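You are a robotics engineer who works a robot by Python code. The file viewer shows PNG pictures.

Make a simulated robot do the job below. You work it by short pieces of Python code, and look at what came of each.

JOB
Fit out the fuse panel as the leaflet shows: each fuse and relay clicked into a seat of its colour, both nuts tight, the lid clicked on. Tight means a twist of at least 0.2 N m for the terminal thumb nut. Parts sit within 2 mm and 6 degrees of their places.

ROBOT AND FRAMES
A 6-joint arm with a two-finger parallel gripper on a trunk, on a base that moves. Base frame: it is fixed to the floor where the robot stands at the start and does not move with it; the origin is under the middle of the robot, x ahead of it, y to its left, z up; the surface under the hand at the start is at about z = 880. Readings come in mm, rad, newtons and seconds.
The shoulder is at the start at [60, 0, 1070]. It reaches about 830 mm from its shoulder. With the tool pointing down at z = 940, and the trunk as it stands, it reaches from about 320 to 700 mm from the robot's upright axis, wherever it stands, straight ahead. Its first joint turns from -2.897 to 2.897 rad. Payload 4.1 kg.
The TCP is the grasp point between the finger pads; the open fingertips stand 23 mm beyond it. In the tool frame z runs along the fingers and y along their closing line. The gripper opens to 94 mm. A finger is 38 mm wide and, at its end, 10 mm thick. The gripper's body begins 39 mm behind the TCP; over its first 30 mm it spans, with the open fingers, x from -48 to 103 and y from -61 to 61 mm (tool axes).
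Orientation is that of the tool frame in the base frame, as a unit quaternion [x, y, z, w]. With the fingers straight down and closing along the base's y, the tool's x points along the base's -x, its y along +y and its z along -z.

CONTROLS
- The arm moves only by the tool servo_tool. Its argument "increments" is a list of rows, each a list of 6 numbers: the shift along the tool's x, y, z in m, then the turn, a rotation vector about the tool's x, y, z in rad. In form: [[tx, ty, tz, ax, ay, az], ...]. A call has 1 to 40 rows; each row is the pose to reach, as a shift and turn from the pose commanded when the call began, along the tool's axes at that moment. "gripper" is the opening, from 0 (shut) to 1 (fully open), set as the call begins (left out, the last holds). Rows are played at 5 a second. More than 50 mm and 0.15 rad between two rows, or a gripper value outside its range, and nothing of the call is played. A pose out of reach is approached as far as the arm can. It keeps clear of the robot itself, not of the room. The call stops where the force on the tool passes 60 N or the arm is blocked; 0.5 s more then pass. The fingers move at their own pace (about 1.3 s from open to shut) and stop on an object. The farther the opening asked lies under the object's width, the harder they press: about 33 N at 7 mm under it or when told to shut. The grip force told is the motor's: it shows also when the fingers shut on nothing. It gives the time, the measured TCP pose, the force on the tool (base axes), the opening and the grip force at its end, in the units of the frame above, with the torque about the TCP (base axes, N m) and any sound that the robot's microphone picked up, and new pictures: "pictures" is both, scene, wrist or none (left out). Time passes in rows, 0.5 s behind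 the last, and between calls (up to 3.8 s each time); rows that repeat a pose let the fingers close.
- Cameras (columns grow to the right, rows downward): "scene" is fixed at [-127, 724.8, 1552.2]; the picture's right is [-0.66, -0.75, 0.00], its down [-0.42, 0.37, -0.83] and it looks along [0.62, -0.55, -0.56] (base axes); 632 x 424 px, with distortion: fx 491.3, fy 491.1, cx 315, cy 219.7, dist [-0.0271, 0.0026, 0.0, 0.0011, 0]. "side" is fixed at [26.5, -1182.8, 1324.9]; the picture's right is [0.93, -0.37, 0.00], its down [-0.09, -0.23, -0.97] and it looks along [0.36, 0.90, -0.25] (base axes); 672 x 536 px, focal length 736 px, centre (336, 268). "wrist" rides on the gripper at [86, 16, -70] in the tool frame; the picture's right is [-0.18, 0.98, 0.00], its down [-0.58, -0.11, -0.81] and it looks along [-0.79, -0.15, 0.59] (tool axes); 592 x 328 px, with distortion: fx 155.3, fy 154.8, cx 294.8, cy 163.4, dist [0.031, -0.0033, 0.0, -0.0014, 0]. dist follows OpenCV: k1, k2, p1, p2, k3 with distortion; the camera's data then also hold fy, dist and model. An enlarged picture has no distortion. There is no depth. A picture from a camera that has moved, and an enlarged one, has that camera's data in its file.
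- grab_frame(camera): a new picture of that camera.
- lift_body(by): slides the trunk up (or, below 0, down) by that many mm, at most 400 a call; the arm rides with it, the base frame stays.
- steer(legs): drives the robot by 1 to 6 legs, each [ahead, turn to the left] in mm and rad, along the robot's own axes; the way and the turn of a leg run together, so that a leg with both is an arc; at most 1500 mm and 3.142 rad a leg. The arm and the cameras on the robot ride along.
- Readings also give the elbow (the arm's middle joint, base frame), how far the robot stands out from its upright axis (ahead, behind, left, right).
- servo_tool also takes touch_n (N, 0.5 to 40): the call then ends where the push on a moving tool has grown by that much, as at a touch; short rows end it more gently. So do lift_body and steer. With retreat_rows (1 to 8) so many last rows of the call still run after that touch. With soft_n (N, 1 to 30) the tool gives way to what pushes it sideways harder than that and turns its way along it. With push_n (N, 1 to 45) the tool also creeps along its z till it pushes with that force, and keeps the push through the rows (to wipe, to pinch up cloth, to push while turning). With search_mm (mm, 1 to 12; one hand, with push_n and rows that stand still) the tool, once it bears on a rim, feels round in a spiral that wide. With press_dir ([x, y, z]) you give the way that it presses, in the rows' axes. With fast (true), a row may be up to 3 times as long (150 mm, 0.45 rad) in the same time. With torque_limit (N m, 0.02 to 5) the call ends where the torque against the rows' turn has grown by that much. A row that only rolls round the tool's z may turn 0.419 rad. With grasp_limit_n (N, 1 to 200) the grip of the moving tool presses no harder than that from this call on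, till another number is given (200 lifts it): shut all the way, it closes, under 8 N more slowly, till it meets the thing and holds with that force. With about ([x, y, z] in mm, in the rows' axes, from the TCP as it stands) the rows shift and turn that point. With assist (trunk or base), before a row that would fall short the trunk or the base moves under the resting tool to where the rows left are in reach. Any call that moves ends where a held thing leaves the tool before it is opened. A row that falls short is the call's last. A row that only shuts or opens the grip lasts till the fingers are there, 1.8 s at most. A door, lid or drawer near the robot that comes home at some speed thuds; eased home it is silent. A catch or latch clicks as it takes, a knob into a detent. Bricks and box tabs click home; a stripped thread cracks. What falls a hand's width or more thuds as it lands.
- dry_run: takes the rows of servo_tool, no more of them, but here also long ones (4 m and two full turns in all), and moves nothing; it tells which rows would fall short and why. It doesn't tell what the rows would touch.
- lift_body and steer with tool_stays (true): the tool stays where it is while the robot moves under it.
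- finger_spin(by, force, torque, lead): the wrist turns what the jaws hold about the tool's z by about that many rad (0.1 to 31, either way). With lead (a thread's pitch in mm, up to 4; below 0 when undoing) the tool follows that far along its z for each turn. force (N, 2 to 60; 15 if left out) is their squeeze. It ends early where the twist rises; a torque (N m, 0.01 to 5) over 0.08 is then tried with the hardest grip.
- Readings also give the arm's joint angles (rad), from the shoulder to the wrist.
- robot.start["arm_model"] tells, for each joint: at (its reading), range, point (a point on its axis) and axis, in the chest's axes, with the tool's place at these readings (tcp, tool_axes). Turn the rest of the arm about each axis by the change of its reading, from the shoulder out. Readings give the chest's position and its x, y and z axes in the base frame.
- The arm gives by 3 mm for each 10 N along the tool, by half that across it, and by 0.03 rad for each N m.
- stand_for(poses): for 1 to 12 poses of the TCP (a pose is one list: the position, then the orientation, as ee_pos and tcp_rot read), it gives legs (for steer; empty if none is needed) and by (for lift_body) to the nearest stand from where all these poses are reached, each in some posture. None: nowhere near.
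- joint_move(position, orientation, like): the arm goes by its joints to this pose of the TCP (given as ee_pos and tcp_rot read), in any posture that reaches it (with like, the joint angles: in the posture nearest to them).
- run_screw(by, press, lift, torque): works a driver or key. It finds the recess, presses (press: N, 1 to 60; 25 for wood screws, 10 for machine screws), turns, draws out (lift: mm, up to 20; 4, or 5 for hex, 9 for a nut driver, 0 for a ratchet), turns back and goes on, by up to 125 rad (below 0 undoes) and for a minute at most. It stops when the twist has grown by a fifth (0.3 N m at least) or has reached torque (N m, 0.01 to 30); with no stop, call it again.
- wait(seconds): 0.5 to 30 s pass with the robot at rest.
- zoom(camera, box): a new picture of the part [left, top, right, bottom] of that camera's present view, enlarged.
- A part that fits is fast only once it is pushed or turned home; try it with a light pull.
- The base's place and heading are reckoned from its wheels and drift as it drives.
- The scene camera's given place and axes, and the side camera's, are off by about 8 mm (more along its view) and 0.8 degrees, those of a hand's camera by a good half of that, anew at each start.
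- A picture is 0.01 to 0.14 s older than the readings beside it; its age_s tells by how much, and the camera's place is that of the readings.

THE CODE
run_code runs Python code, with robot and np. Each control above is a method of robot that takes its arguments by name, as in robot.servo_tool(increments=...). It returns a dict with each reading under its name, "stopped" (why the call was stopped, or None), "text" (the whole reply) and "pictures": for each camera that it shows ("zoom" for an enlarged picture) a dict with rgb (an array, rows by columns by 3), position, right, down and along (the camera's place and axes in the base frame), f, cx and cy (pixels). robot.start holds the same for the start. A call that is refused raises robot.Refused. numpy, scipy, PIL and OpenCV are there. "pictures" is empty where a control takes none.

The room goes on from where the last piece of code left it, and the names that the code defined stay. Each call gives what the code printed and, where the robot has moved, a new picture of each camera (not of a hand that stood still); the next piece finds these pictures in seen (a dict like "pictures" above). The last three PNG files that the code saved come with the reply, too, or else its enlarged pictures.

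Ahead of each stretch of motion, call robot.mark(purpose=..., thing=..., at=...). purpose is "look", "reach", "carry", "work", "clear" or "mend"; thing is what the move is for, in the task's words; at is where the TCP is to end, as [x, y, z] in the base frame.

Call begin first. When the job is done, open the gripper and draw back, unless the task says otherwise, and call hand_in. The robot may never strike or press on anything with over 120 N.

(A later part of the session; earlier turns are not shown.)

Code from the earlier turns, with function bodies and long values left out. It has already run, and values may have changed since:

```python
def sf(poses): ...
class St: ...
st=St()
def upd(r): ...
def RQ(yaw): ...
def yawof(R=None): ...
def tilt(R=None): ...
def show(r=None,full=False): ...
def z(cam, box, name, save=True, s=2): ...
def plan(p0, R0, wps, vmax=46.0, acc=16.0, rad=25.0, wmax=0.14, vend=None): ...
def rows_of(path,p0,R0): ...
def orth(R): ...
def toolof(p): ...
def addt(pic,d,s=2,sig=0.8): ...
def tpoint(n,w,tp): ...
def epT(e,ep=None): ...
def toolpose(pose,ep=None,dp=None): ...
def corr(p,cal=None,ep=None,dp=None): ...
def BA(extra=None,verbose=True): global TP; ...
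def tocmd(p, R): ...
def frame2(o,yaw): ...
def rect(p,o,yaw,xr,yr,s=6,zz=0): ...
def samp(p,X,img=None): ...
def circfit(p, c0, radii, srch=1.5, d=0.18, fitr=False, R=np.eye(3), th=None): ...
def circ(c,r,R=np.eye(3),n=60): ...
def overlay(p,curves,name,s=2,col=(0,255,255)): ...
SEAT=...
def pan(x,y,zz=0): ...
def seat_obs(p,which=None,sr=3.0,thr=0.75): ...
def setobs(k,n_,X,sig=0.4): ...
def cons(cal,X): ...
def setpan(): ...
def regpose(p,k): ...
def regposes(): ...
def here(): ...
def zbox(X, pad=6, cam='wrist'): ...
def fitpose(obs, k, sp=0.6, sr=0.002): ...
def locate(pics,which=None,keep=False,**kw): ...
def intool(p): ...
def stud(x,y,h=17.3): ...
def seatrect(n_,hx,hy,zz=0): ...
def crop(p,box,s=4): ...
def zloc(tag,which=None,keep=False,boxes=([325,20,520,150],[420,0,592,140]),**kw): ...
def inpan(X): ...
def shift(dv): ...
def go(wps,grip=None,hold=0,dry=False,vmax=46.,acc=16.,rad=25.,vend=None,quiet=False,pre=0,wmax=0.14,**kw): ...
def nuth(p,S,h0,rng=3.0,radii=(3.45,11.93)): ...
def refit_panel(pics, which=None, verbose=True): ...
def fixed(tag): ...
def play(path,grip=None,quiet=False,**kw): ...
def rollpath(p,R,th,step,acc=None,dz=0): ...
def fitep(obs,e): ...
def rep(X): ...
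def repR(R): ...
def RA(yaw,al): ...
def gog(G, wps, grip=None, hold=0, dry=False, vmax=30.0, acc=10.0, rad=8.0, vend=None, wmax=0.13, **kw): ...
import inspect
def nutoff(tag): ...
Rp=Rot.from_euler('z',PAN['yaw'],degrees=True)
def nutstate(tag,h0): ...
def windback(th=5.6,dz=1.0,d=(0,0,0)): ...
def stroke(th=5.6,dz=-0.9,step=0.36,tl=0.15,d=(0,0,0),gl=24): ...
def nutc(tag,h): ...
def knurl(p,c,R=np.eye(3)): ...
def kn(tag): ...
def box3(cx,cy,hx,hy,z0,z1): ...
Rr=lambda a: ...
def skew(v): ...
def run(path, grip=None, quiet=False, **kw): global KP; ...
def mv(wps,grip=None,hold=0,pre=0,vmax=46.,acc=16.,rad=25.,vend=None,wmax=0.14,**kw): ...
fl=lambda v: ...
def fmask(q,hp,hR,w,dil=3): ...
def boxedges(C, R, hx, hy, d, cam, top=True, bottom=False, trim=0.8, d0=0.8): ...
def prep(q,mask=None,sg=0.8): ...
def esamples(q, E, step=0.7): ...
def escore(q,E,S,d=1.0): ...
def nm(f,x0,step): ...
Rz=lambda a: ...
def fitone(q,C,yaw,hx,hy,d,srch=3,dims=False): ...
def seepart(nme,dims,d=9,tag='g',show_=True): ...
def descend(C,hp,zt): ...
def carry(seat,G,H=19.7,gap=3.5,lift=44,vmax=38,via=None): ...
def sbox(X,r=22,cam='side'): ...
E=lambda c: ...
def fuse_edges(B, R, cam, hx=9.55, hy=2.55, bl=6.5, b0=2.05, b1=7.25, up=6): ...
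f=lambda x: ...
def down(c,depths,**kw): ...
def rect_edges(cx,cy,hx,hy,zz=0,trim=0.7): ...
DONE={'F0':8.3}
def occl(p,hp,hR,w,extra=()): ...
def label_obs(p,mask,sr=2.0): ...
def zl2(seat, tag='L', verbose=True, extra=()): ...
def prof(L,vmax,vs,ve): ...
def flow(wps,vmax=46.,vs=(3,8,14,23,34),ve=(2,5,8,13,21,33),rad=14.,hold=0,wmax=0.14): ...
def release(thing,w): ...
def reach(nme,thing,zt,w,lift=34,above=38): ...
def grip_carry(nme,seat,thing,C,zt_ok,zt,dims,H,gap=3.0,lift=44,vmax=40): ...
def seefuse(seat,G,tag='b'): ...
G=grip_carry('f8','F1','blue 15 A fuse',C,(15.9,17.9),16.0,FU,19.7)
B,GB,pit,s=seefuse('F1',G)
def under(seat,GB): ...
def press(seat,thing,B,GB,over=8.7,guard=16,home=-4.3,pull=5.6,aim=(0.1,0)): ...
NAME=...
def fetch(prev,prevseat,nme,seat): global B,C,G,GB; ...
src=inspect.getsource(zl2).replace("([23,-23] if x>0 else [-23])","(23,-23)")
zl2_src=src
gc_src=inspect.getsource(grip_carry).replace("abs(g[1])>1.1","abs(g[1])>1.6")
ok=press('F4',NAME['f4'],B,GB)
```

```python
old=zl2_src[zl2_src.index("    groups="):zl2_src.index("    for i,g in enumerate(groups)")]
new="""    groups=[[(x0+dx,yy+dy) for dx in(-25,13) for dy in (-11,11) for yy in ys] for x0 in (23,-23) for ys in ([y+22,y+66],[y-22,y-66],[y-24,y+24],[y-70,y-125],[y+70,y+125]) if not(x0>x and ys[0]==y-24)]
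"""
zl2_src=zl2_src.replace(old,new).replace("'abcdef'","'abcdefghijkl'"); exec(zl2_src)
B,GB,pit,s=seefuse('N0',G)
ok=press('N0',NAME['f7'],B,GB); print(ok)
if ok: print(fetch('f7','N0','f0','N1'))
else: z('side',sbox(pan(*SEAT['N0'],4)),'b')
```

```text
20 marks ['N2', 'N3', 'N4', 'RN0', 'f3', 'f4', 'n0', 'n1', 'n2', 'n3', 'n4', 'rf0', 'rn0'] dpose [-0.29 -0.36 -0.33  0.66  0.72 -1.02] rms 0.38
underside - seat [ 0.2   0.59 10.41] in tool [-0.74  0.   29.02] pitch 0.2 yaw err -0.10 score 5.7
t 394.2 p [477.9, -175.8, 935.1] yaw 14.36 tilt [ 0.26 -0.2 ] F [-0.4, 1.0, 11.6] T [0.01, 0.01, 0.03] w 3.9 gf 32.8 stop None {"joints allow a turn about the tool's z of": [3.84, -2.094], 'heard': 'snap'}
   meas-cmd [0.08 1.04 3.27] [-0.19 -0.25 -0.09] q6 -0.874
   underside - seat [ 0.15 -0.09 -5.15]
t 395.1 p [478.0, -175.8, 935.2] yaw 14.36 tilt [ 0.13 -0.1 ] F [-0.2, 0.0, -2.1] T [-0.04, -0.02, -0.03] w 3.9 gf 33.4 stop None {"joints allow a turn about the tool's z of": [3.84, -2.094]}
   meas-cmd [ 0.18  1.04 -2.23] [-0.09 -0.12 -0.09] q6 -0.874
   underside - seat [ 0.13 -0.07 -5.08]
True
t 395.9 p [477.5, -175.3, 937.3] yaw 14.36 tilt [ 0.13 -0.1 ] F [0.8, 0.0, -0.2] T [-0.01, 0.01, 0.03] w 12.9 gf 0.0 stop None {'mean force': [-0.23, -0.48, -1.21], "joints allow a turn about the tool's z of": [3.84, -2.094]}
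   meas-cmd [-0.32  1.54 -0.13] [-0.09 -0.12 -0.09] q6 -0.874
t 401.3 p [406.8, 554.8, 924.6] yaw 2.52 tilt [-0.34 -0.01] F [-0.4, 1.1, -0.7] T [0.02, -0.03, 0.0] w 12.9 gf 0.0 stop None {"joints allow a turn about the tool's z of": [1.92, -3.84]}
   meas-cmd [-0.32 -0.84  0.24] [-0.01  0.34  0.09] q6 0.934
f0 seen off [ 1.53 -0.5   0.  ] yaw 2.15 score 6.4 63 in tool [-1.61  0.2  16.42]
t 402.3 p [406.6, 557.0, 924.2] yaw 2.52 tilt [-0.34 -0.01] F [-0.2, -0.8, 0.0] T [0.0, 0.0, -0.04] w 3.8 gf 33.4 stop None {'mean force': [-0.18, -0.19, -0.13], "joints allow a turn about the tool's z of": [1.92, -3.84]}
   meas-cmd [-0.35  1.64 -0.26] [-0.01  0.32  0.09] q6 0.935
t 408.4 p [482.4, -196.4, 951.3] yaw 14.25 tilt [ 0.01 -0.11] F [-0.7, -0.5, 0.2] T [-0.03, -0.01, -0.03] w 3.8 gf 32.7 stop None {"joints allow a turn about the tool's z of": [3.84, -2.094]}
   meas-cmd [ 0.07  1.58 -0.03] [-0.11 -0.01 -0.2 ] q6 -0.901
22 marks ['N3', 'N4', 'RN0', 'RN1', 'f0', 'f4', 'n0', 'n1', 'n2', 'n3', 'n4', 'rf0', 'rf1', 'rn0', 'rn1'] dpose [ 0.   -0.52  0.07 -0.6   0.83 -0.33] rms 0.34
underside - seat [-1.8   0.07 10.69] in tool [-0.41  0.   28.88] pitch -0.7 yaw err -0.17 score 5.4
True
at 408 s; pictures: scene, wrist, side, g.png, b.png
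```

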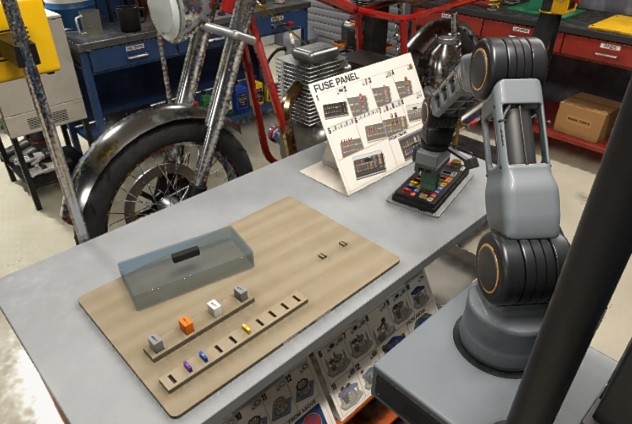

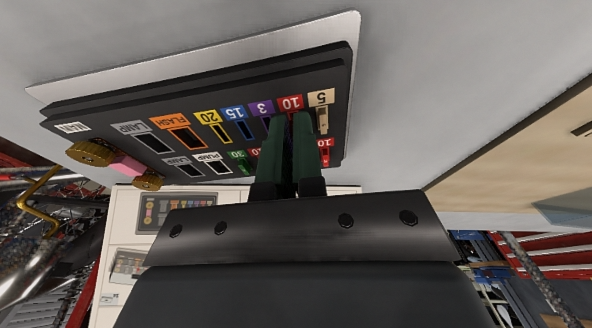

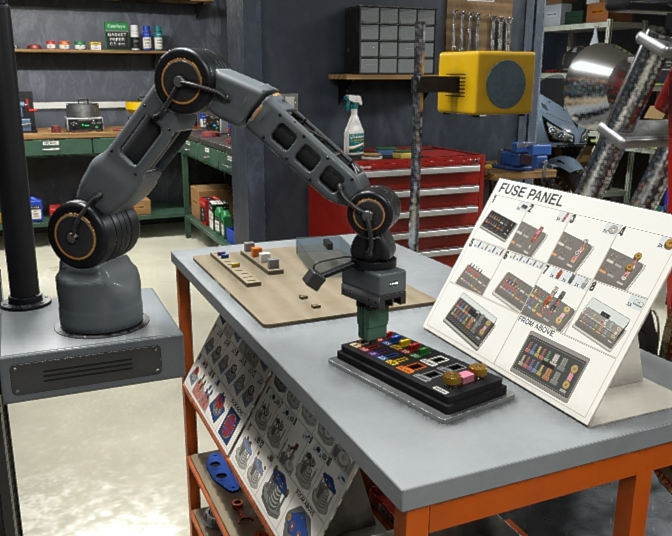

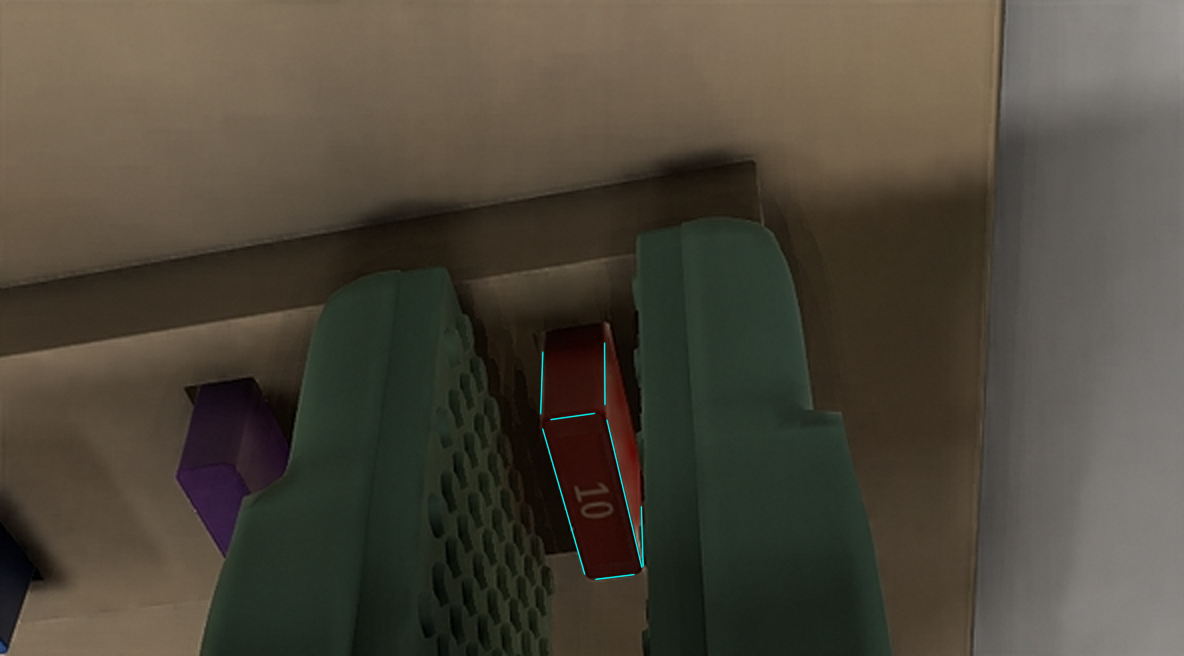

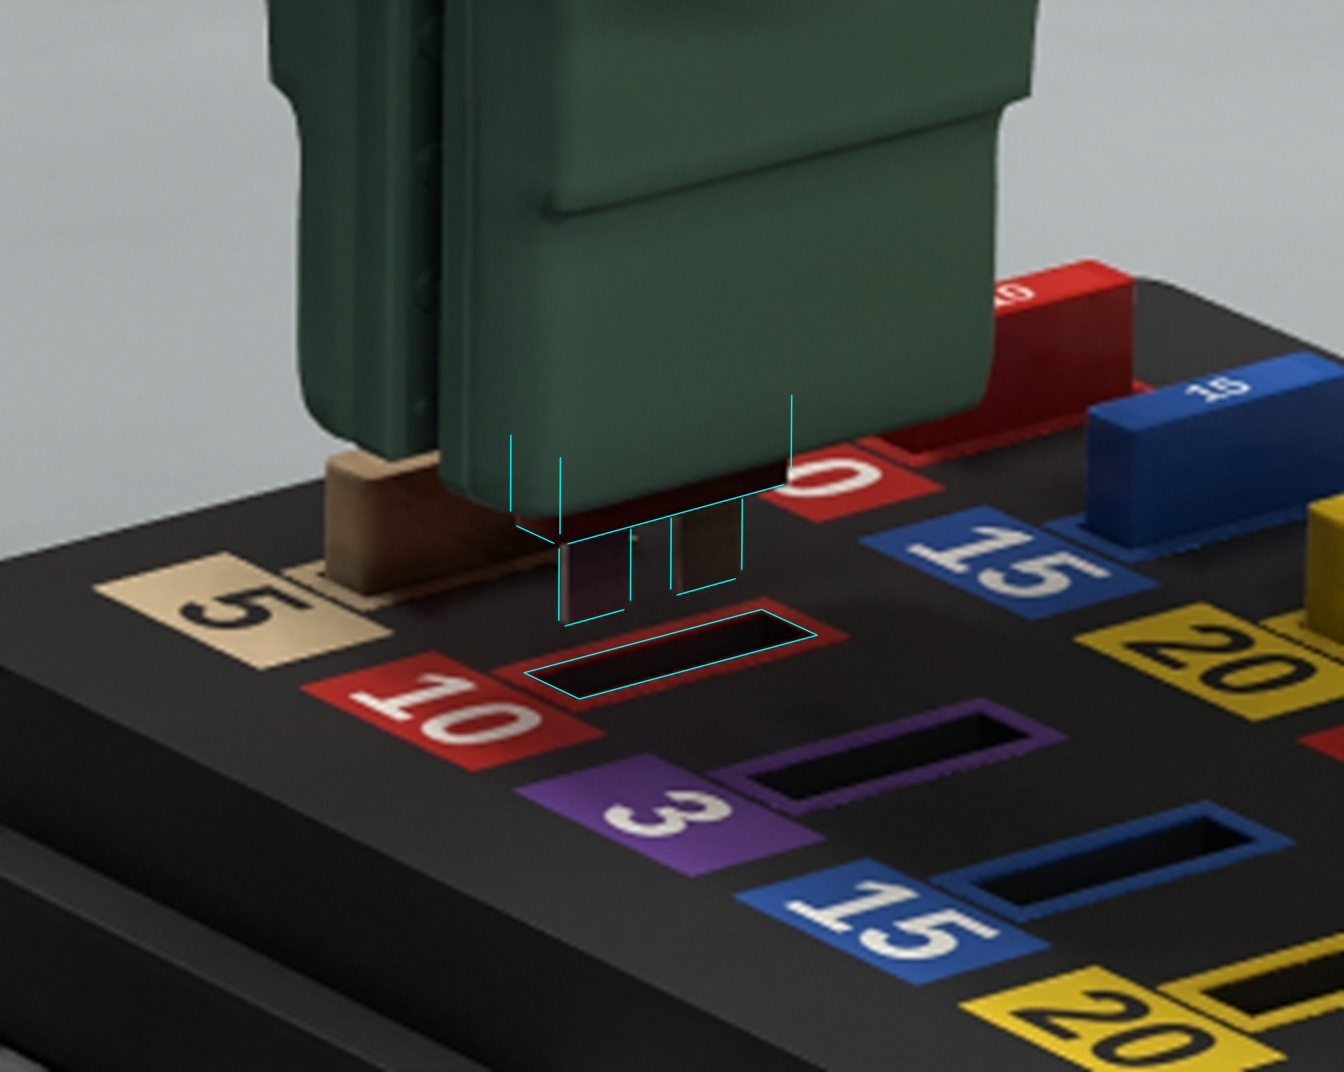

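```python
ok=press('N1',NAME['f0'],B,GB,over=8.7,pull=5.9); print(ok)
if ok: print(fetch('f0','N1','f1','N2'))
else: z('side',sbox(pan(*SEAT['N1'],4)),'b')
```

```text
t 410.9 p [483.6, -196.7, 936.0] yaw 14.36 tilt [-0.07 -0.36] F [-1.7, -0.9, 8.8] T [-0.02, 0.04, 0.0] w 3.8 gf 33.1 stop None {"joints allow a turn about the tool's z of": [3.84, -2.094], 'heard': 'snap'}
   meas-cmd [-0.6   0.41  4.05] [-0.35  0.07 -0.08] q6 -0.895
   underside - seat [-0.07 -0.04 -4.87]
t 411.8 p [483.7, -196.7, 936.1] yaw 14.36 tilt [-0.2  -0.26] F [-1.9, -2.7, -3.5] T [-0.1, 0.03, 0.0] w 3.8 gf 33.1 stop None {"joints allow a turn about the tool's z of": [3.84, -2.094]}
   meas-cmd [-0.5   0.41 -1.75] [-0.25  0.2  -0.08] q6 -0.894
   underside - seat [-0.05 -0.03 -4.81]
True
t 413.0 p [483.6, -196.8, 936.0] yaw 14.36 tilt [-0.1  -0.13] F [1.1, 0.2, 0.4] T [0.0, 0.01, 0.04] w 12.7 gf 0.1 stop None {'mean force': [-0.15, -0.06, 0.24], "joints allow a turn about the tool's z of": [3.84, -2.094]}
   meas-cmd [-0.6   0.31 -1.85] [-0.12  0.1  -0.08] q6 -0.897
t 418.4 p [409.4, 525.9, 922.8] yaw 2.52 tilt [-0.23 -0.01] F [0.3, 0.3, -0.3] T [0.01, 0.03, -0.03] w 12.7 gf 0.1 stop None {"joints allow a turn about the tool's z of": [2.094, -3.84]}
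   meas-cmd [ 1.04  0.1  -1.57] [-0.    0.23  0.09] q6 0.901
f1 seen off [0.06 0.77 0.  ] yaw 2.01 score 6.3 67 in tool [ 0.85  0.1  14.55]
t 419.1 p [406.9, 526.2, 927.3] yaw 2.52 tilt [-0.12  0.11] F [-0.7, -0.2, 0.2] T [-0.01, 0.05, 0.0] w 12.7 gf 0.1 stop None {"joints allow a turn about the tool's z of": [2.094, -3.84]}
   meas-cmd [-0.98  0.28  1.62] [0.13 0.1  0.11] q6 0.904
f1 seen off [-0.03  0.12  0.  ] yaw 2.15 score 6.3 70 in tool [-1.45 -0.4  18.72]
t 420.3 p [407.2, 526.2, 927.0] yaw 2.52 tilt [-0.12  0.11] F [0.0, -0.2, 0.1] T [0.05, 0.0, 0.03] w 4.1 gf 33.4 stop None {'mean force': [0.13, 0.03, -0.1], "joints allow a turn about the tool's z of": [2.094, -3.84]}
   meas-cmd [-0.68  0.28  1.32] [0.13 0.1  0.11] q6 0.902
t 426.4 p [488.0, -219.3, 954.7] yaw 14.59 tilt [0.21 0.14] F [0.1, 0.3, 0.1] T [0.01, -0.01, -0.02] w 4.1 gf 33.2 stop None {"joints allow a turn about the tool's z of": [3.84, -2.094]}
   meas-cmd [ 0.03 -0.05  1.06] [ 0.14 -0.21  0.14] q6 -0.937
17 marks ['N4', 'RN0', 'RN1', 'f0', 'f1', 'n0', 'n1', 'n2', 'n3', 'n4', 'rf0', 'rf1', 'rn0', 'rn1'] dpose [-0.09 -0.3  -0.22 -0.18  1.31 -0.77] rms 0.24
underside - seat [-0.6  -0.39 11.44] in tool [-0.92  0.   30.55] pitch -0.6 yaw err 0.04 score 4.9
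True
at 426 s; pictures: scene, wrist, side, g.png, b.png
```

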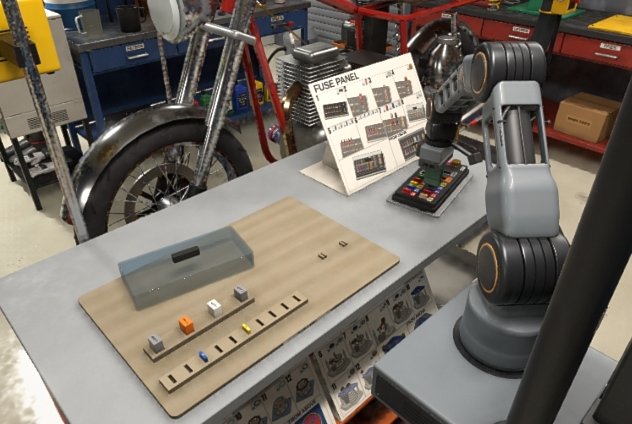

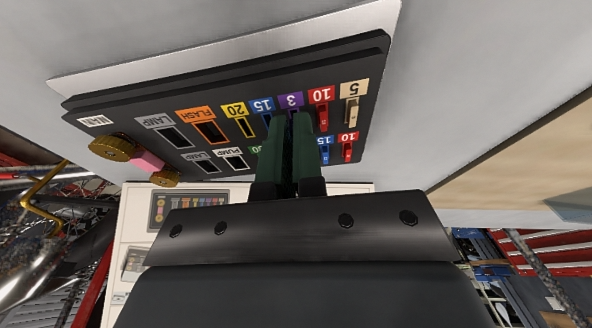

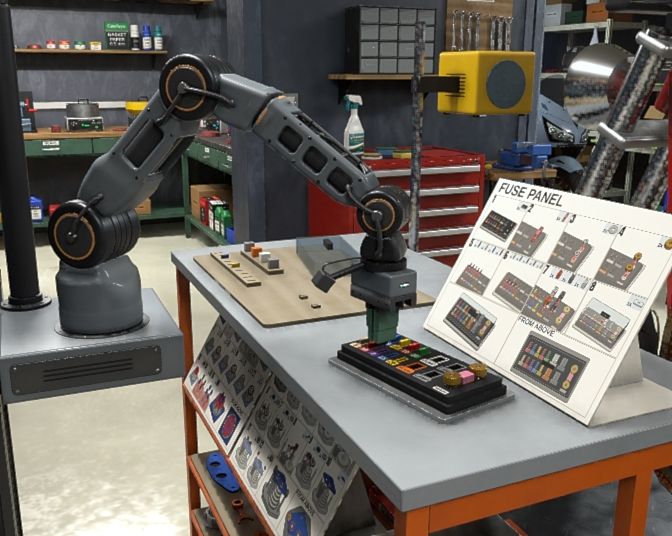

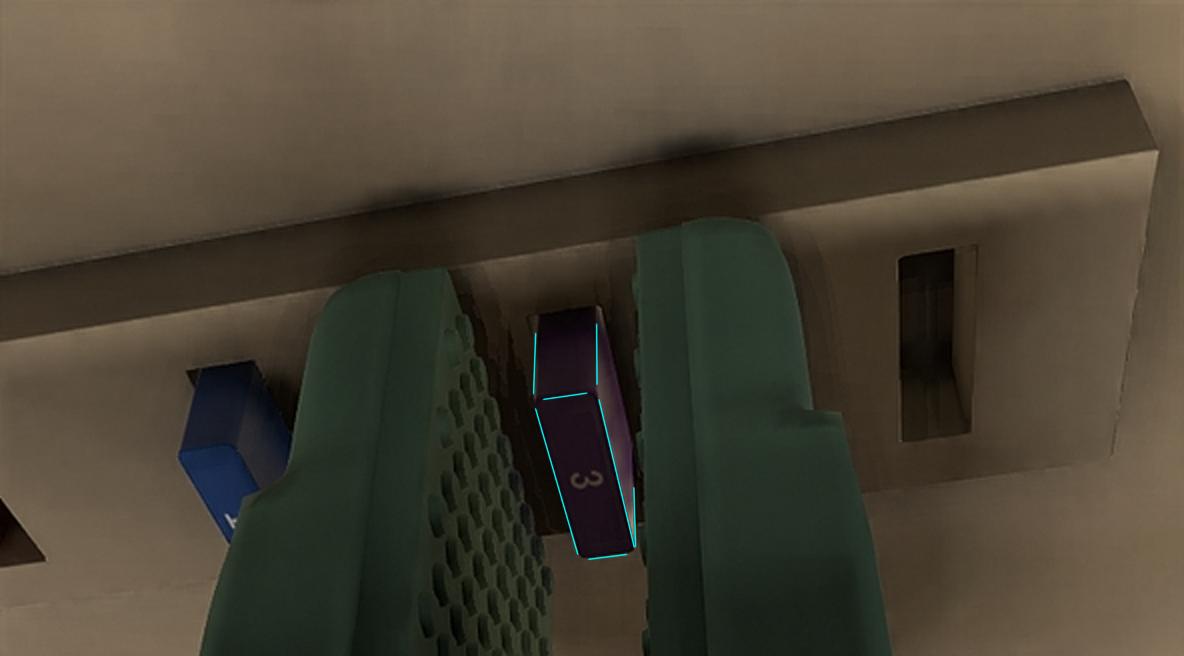

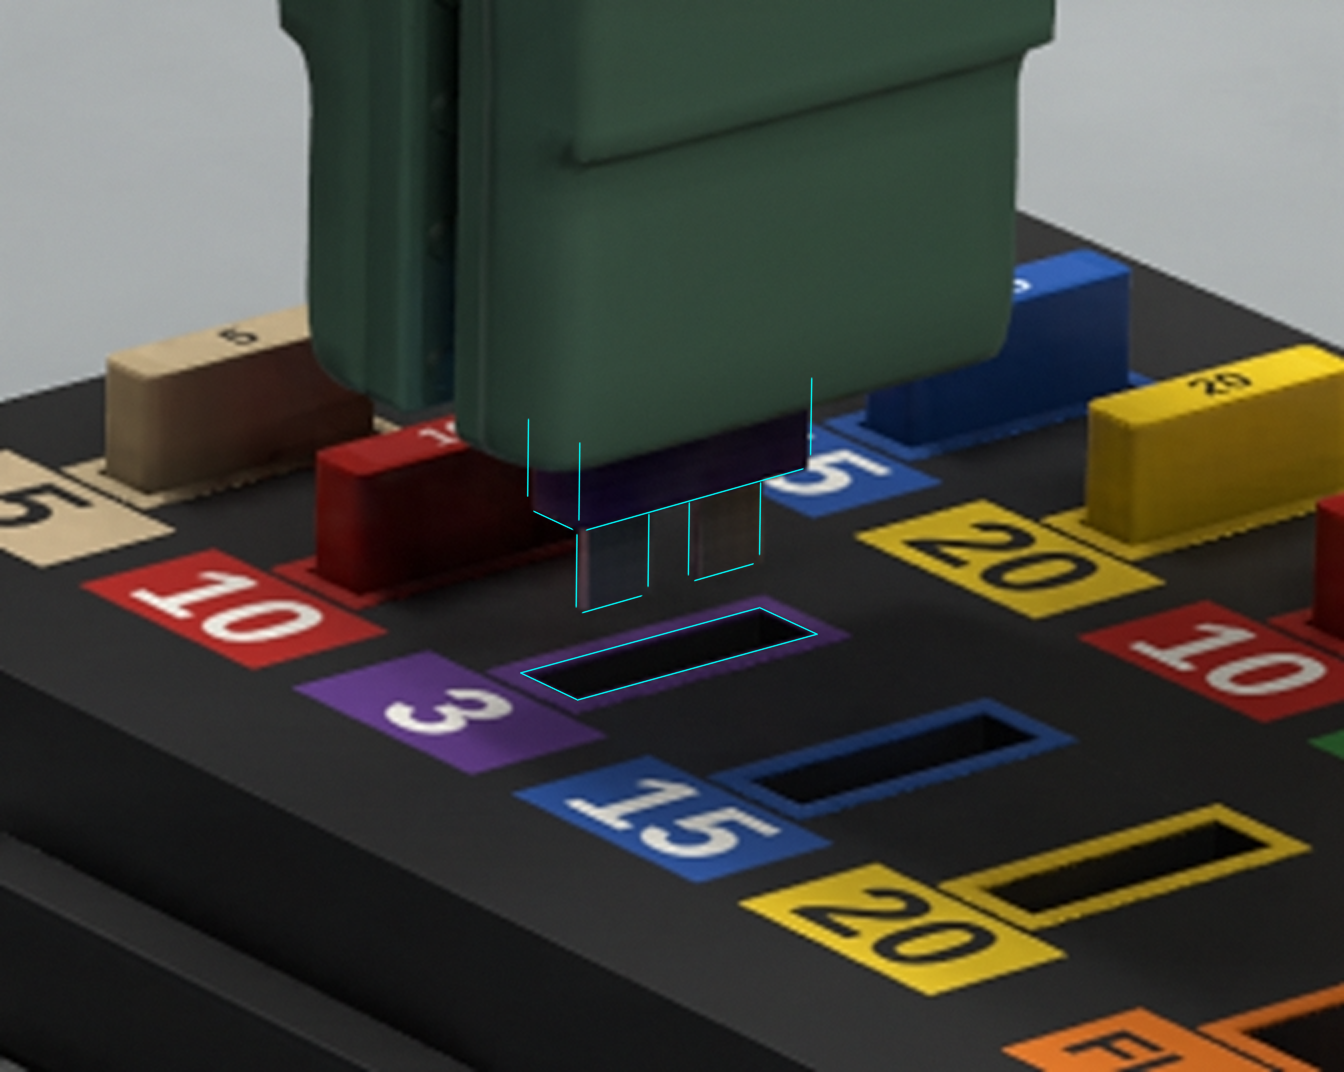

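```python
ok=press('N2',NAME['f1'],B,GB,over=8.7,pull=5.7); print(ok)
if ok: print(fetch('f1','N2','f2','N3'))
else: z('side',sbox(pan(*SEAT['N2'],4)),'b')
```

```text
t 428.9 p [488.7, -219.1, 938.4] yaw 14.59 tilt [0.21 0.14] F [0.9, 2.9, 8.3] T [0.07, -0.01, 0.04] w 4.1 gf 33.6 stop None {"joints allow a turn about the tool's z of": [3.84, -2.094], 'heard': 'snap'}
   meas-cmd [ 0.11 -0.39  4.5 ] [ 0.15 -0.2   0.14] q6 -0.941
   underside - seat [ 0.04  0.12 -4.19]
False
at 429 s; pictures: scene, wrist, side, b.png
```

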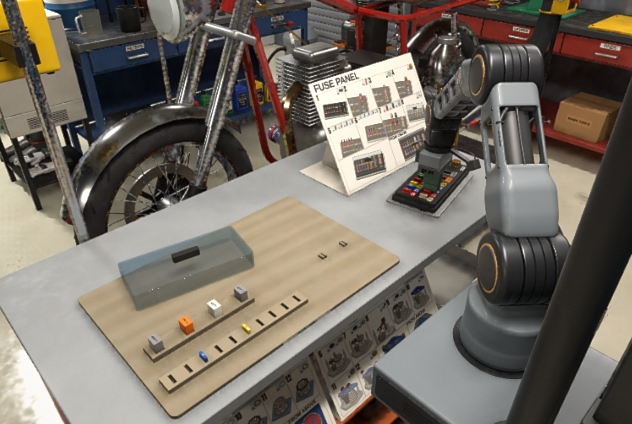

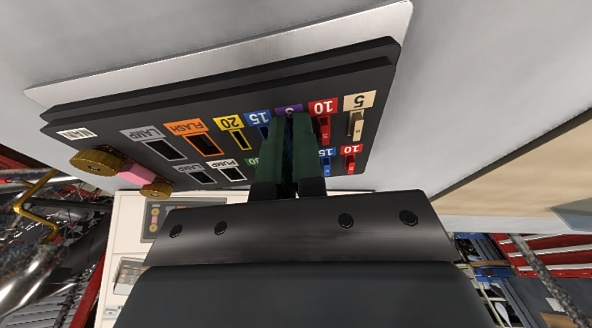

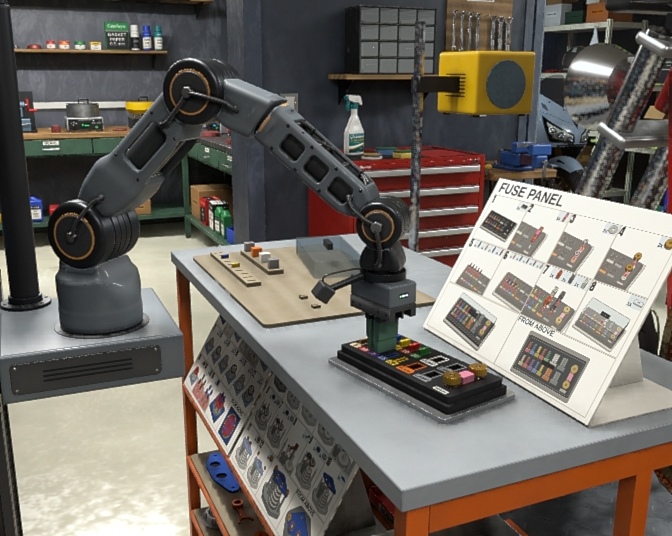

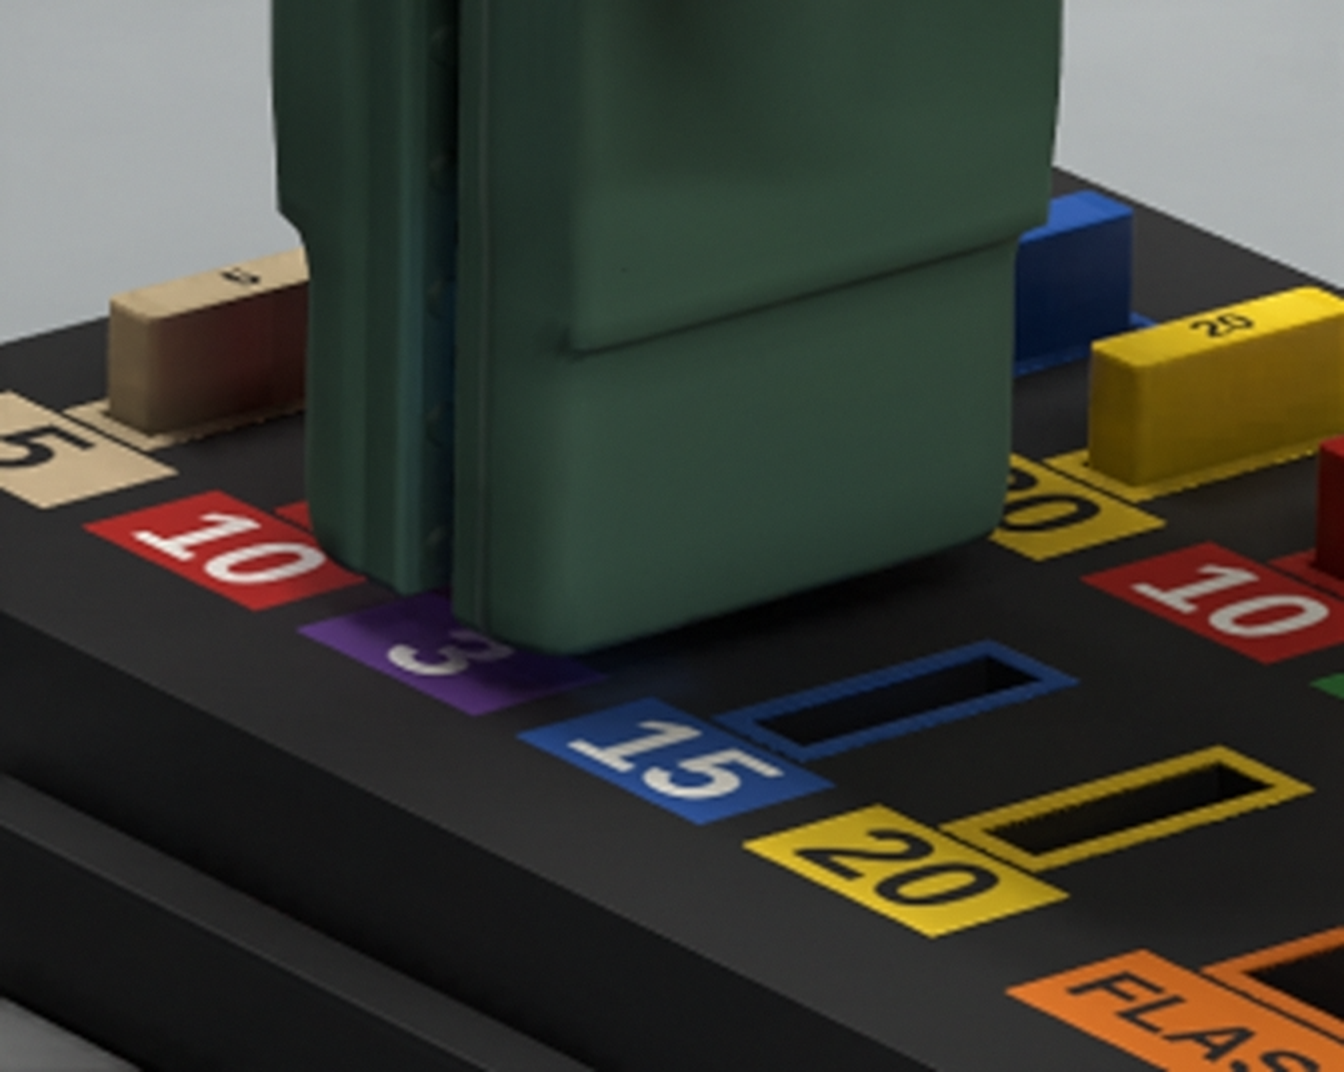

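```python
r=down(st.cp.copy(),[-2.1,-4.2,-5.8,-5.8]); u=under('N2',GB)
if u[2]<-3.9 and st.F[2]<-1.5 and not r.get('heard'): print(fetch('f1','N2','f2','N3'))
def heights(which=None):
    out={}
    hp,hR=here()
    for k in (which or DONE):
        p=corr(z('side',sbox(pan(*SEAT[k],5),r=14),'hh',save=False)); q=prep(p,fmask(p,hp,hR,st.w))
        hx,hy,h0=(11.4,7.9,DONE[k]) if k[0]=='R' else (9.45,2.5,8.2)
        E=np.array(boxedges(pan(*SEAT[k],h0),Rp,hx,hy,2,q['position'])[:]); E=np.array([e for e in E if abs(e[0][2]-e[1][2])<1e-6]); S=esamples(q,E,0.4)
        if len(S[0])<30: continue
        hs=np.arange(-2,2.01,0.05); sc=[escore(q,E+[0,0,h],S).mean() for h in hs]; out[k]=round(float(h0+hs[np.argmax(sc)]),2)
    return out
print(heights())
```

```text
t 429.8 p [488.7, -219.1, 938.4] yaw 14.48 tilt [0.21 0.14] F [3.5, -0.9, -3.2] T [-0.01, -0.1, 0.02] w 4.1 gf 32.9 stop None {"joints allow a turn about the tool's z of": [3.84, -2.094]}
   meas-cmd [ 0.11 -0.39 -1.3 ] [ 0.15 -0.2   0.02] q6 -0.941
   underside - seat [ 0.03  0.14 -4.19]
t 431.0 p [488.8, -219.0, 938.4] yaw 14.48 tilt [0.33 0.16] F [-0.4, 0.1, -0.6] T [0.03, -0.02, 0.03] w 12.9 gf 0.1 stop None {'mean force': [0.09, 0.28, 0.17], "joints allow a turn about the tool's z of": [3.84, -2.094]}
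   meas-cmd [ 0.21 -0.29 -1.3 ] [ 0.17 -0.31  0.02] q6 -0.941
t 436.4 p [409.4, 497.1, 925.0] yaw 2.41 tilt [-0.11 -0.12] F [-0.5, 0.0, -0.3] T [-0.01, -0.02, 0.01] w 12.9 gf 0.1 stop None {"joints allow a turn about the tool's z of": [2.094, -3.84]}
   meas-cmd [-0.22  1.32  0.63] [-0.12  0.11 -0.02] q6 0.873
f2 seen off [-0.22  1.05  0.  ] yaw 2.07 score 6.5 66 in tool [-0.2   0.15 16.46]
t 437.3 p [409.8, 496.8, 924.9] yaw 2.41 tilt [0. 0.] F [0.8, 1.9, 0.9] T [0.06, -0.03, -0.01] w 4.0 gf 33.6 stop None {'mean force': [0.28, 0.97, -0.11], "joints allow a turn about the tool's z of": [2.094, -3.84]}
   meas-cmd [0.26 0.57 0.29] [-0.   -0.01 -0.02] q6 0.871
t 443.3 p [494.2, -242.2, 952.0] yaw 14.59 tilt [-0.13  0.1 ] F [-0.6, -0.4, 0.3] T [0.01, 0.0, -0.02] w 4.0 gf 33.3 stop None {"joints allow a turn about the tool's z of": [3.84, -1.92]}
   meas-cmd [-0.48 -1.96  0.63] [0.1  0.13 0.14] q6 -0.96
21 marks ['RN0', 'RN1', 'f0', 'f1', 'f2', 'n0', 'n1', 'n2', 'n3', 'n4', 'rf0', 'rf1', 'rn0', 'rn1'] dpose [-0.18  0.02  0.42  0.12 -0.61 -1.57] rms 0.26
underside - seat [-1.24 -0.79 10.8 ] in tool [-0.23 -0.   29.64] pitch -0.3 yaw err -0.03 score 5.0
True
{'F2': 8.15, 'F3': 8.25, 'F4': 8.2, 'N0': 7.95, 'N1': 8.1}
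at 443 s; pictures: scene, wrist, side, g.png, b.png
```

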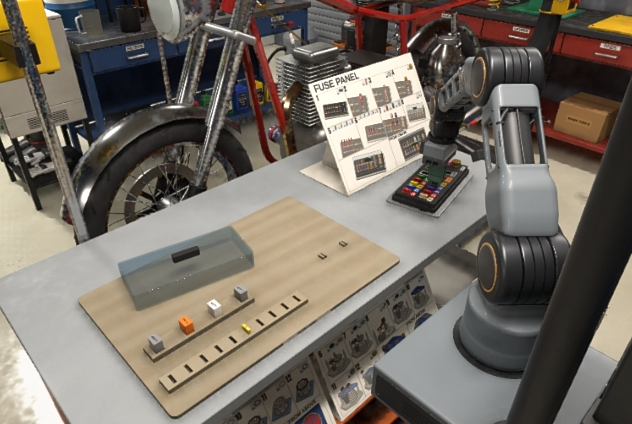

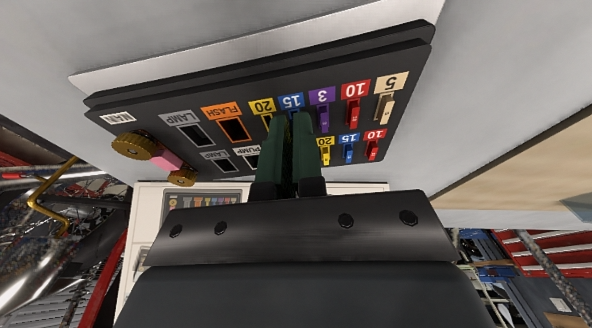

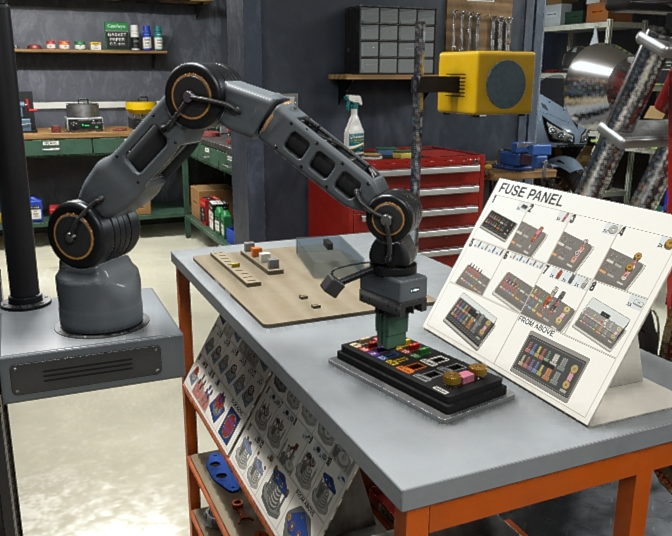

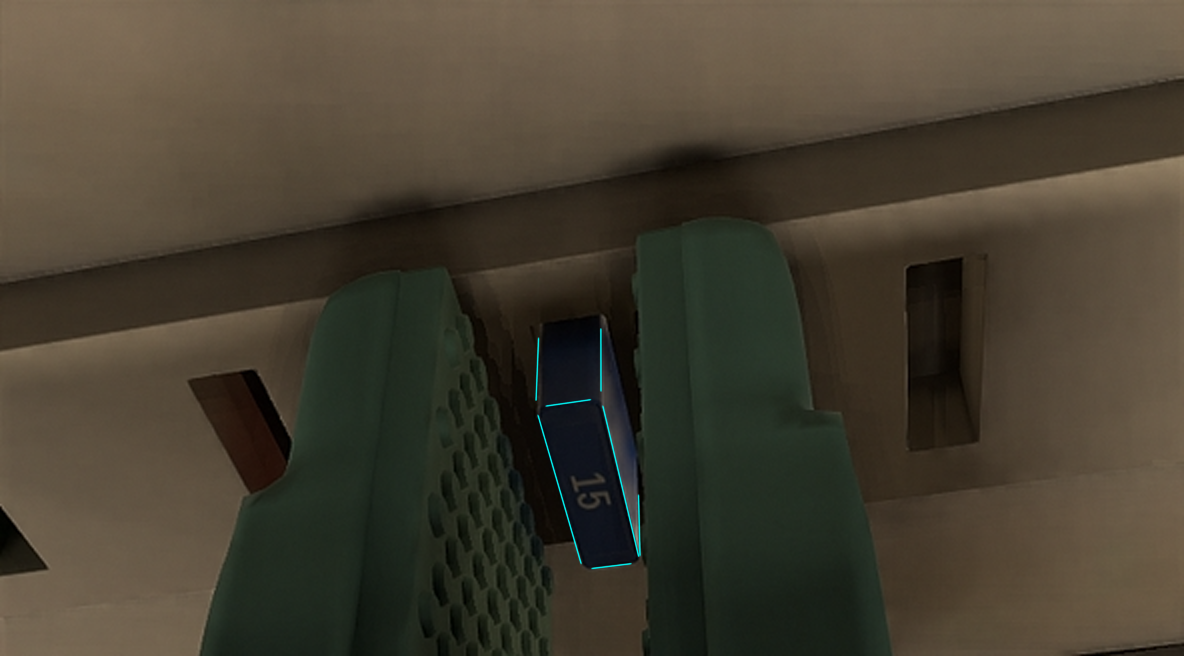

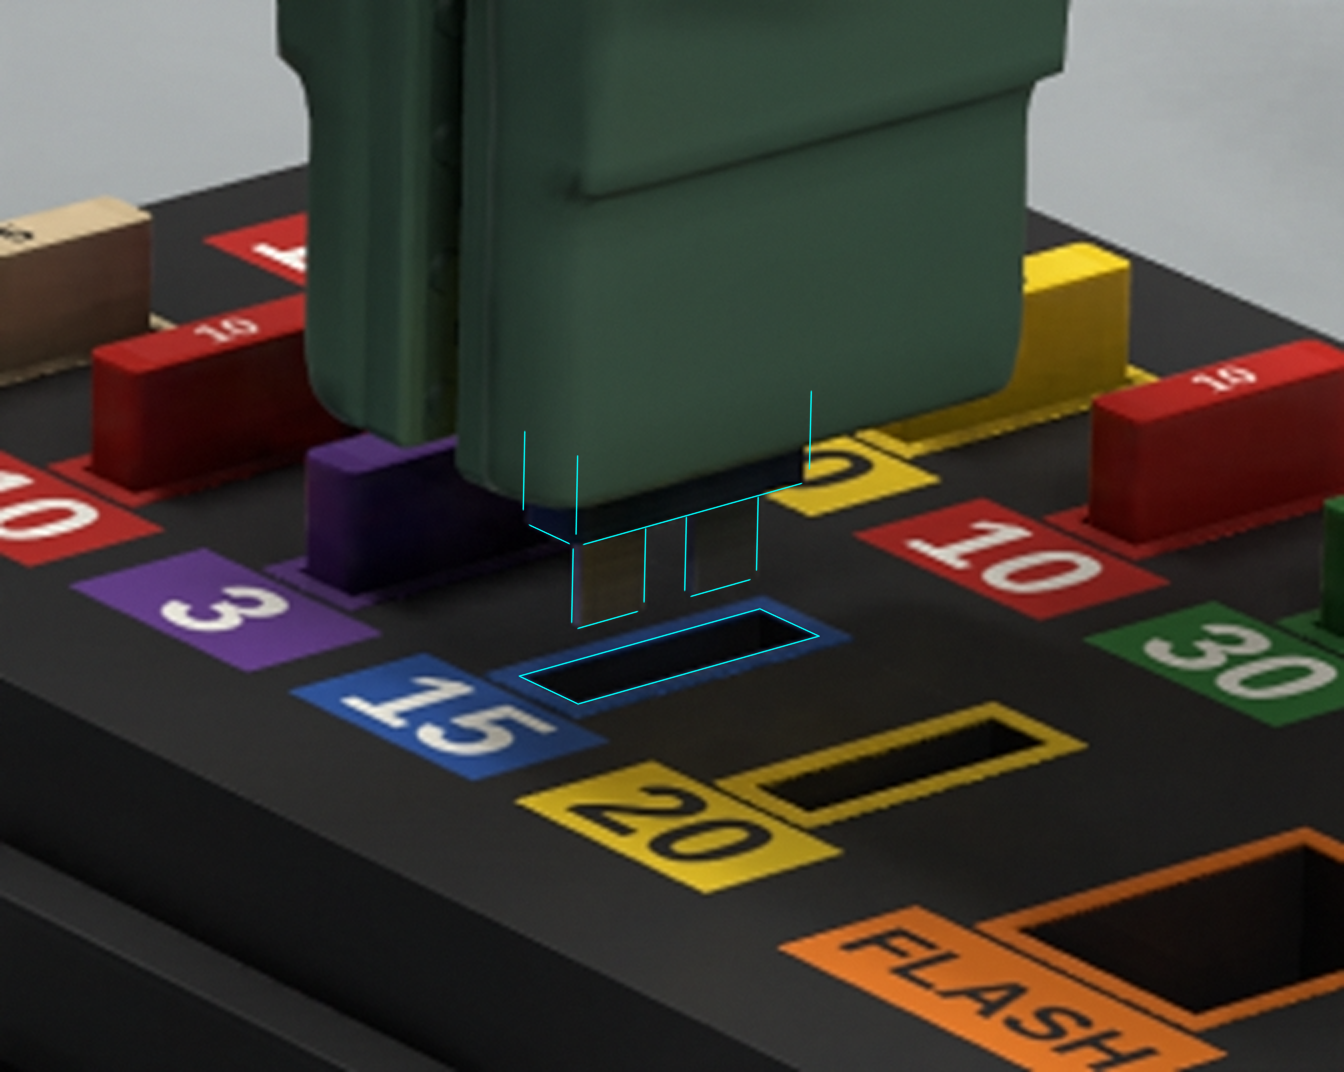

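```python
ok=press('N3',NAME['f2'],B,GB,over=8.7,pull=5.7,home=-3.9); print(ok)
if ok: print(fetch('f2','N3','f5','N4')); print(heights())
else: z('side',sbox(pan(*SEAT['N3'],4)),'b')
```

```text
t 445.8 p [494.8, -240.2, 936.0] yaw 14.48 tilt [ 0.24 -0.08] F [-1.4, 0.0, 10.6] T [0.01, 0.05, 0.01] w 4.0 gf 32.9 stop None {"joints allow a turn about the tool's z of": [3.84, -1.92], 'heard': 'snap'}
   meas-cmd [-0.8  -0.47  3.91] [-0.08 -0.25  0.03] q6 -0.956
   underside - seat [ 0.06  0.12 -4.99]
t 446.7 p [494.9, -240.3, 936.0] yaw 14.48 tilt [-0.01  0.11] F [0.6, 0.3, 0.7] T [-0.03, -0.04, -0.01] w 4.0 gf 32.8 stop None {"joints allow a turn about the tool's z of": [3.84, -1.92]}
   meas-cmd [-0.7  -0.57 -1.79] [0.12 0.01 0.03] q6 -0.956
   underside - seat [ 0.07  0.12 -5.  ]
False
at 447 s; pictures: scene, wrist, side, b.png
```

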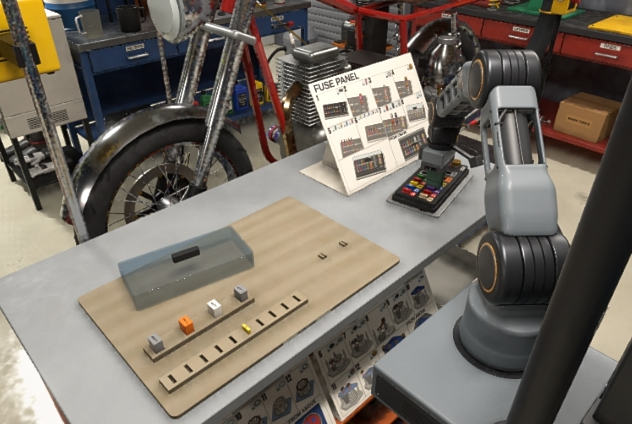

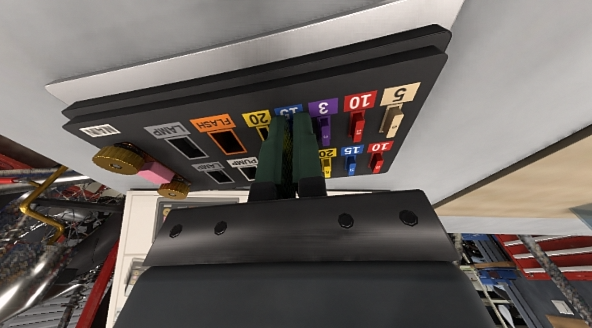

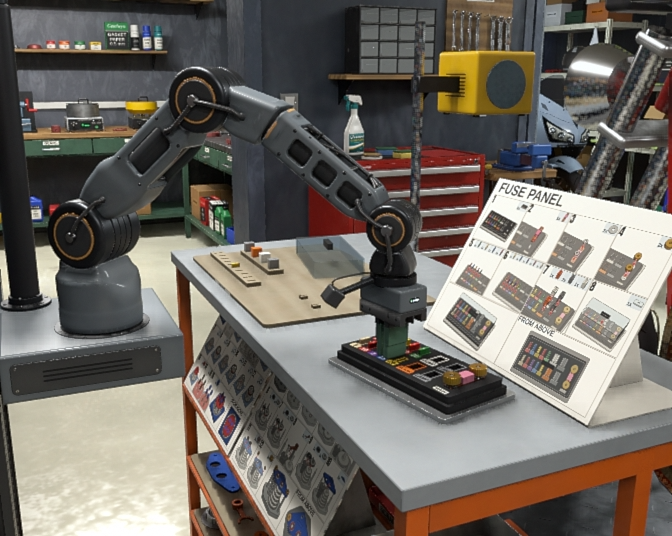

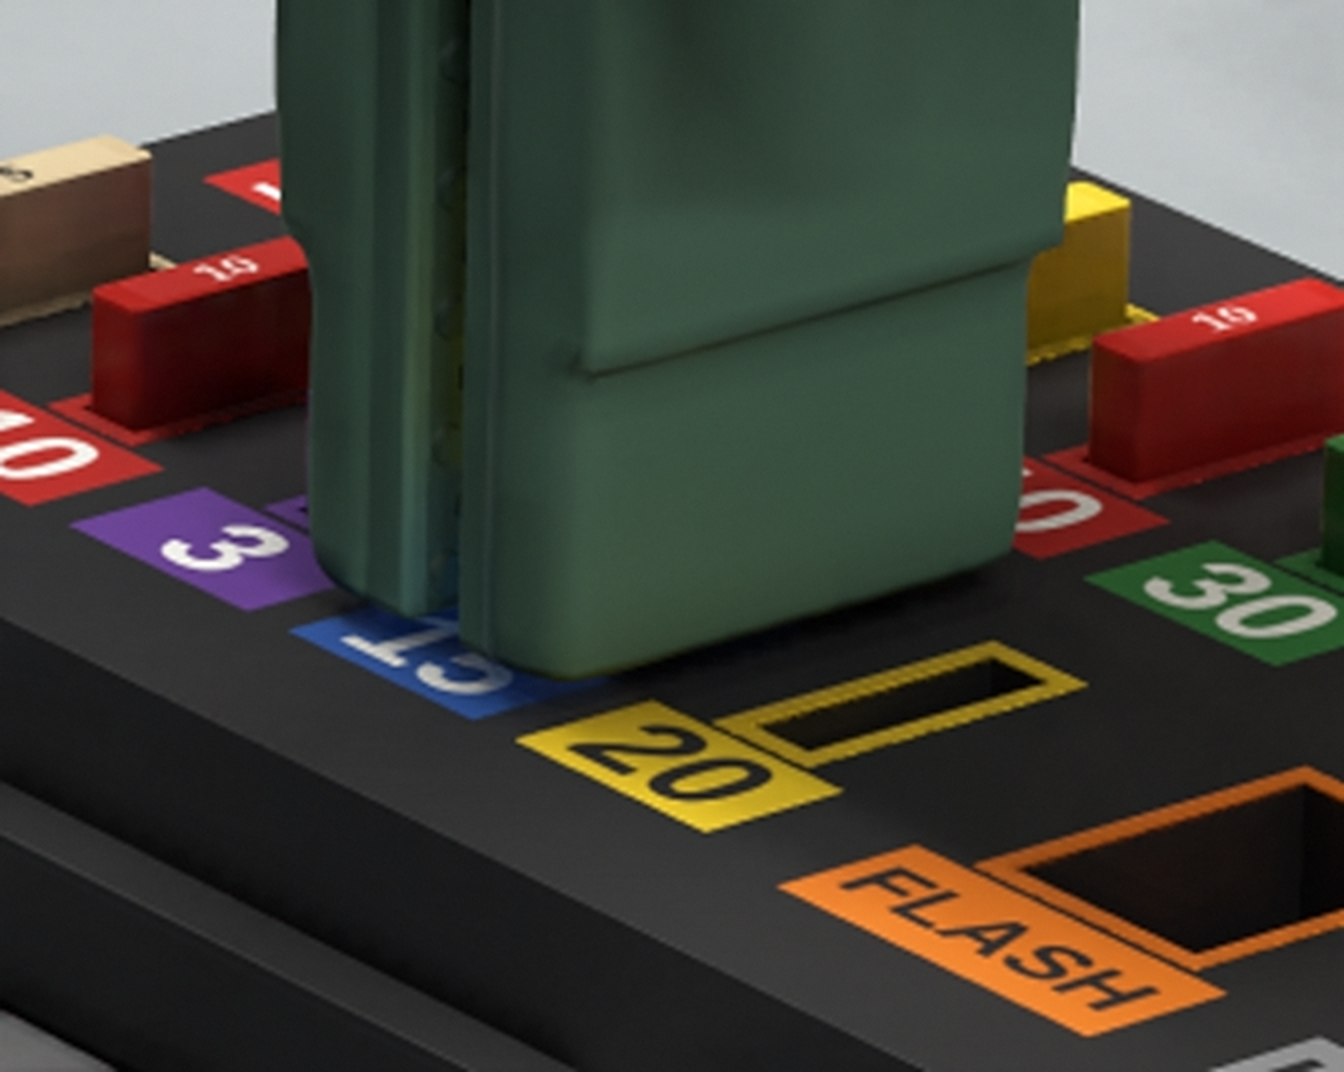

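```python
pr_src=inspect.getsource(press).replace("    r=down(st.cp.copy(),[-pull*.37","    pull=pull or float(np.clip((st.F[2]+4)*0.49,5,12))\n    r=down(st.cp.copy(),[-pull*.37").replace("pull=5.6","pull=None").replace("home=-4.3","home=-3.9"); exec(pr_src)
r=down(st.cp.copy(),[-1,-2,-2]); u=under('N3',GB)
if u[2]<-4.4 and st.F[2]<-1.5 and not r.get('heard'): print(fetch('f2','N3','f5','N4')); print(heights())
```

```text
t 447.4 p [494.9, -240.3, 936.5] yaw 14.48 tilt [-0.13  0.1 ] F [0.6, -0.2, -6.6] T [-0.02, 0.0, -0.02] w 4.0 gf 33.1 stop None {"joints allow a turn about the tool's z of": [3.84, -1.92]}
   meas-cmd [-0.7  -0.57 -3.29] [0.1  0.12 0.03] q6 -0.956
   underside - seat [ 0.07  0.11 -4.46]
t 448.8 p [494.6, -240.1, 937.9] yaw 14.48 tilt [-0.01  0.11] F [-0.3, 0.0, 0.5] T [0.0, 0.01, 0.02] w 13.0 gf 0.0 stop None {'mean force': [-0.33, 0.33, -0.24], "joints allow a turn about the tool's z of": [3.84, -1.92]}
   meas-cmd [-1.   -0.37 -1.89] [0.12 0.01 0.03] q6 -0.956
t 453.7 p [413.0, 406.4, 924.5] yaw 2.41 tilt [-0.23 -0.  ] F [-0.3, -0.7, -0.8] T [-0.01, 0.01, 0.03] w 13.0 gf 0.0 stop None {"joints allow a turn about the tool's z of": [2.269, -3.665]}
   meas-cmd [-0.34  0.35  0.14] [-0.    0.23 -0.02] q6 0.74
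f5 seen off [-0.08  0.08  0.  ] yaw 2.33 score 7.5 76 in tool [-0.86 -0.78 16.08]
t 454.7 p [413.4, 407.0, 924.0] yaw 2.41 tilt [-0.23 -0.  ] F [-0.1, 0.6, 0.5] T [0.01, 0.0, -0.02] w 3.9 gf 32.7 stop None {'mean force': [-0.23, -0.12, 0.15], "joints allow a turn about the tool's z of": [2.269, -3.665]}
   meas-cmd [ 0.19  0.83 -0.42] [-0.01  0.21 -0.02] q6 0.738
t 460.6 p [499.5, -262.6, 950.5] yaw 14.25 tilt [0. 0.] F [-0.1, -0.2, -0.2] T [0.02, -0.01, 0.03] w 3.9 gf 33.2 stop None {"joints allow a turn about the tool's z of": [3.84, -1.92]}
   meas-cmd [-0.02 -0.89 -0.5 ] [-0.   0.  -0.2] q6 -0.977
20 marks ['RN1', 'f0', 'f1', 'f2', 'f3', 'n0', 'n1', 'n2', 'n3', 'n4', 'rf1', 'rn0', 'rn1'] dpose [-0.5  -0.07  0.32  0.06  0.11 -0.56] rms 0.27
underside - seat [-1.62 -0.21 10.21] in tool [-0.17 -0.   29.05] pitch 0.0 yaw err -0.18 score 4.7
True
{'F3': 8.25, 'F4': 8.15, 'N0': 7.95, 'N1': 8.1, 'N2': 8.15}
at 461 s; pictures: scene, wrist, side, g.png, b.png
```

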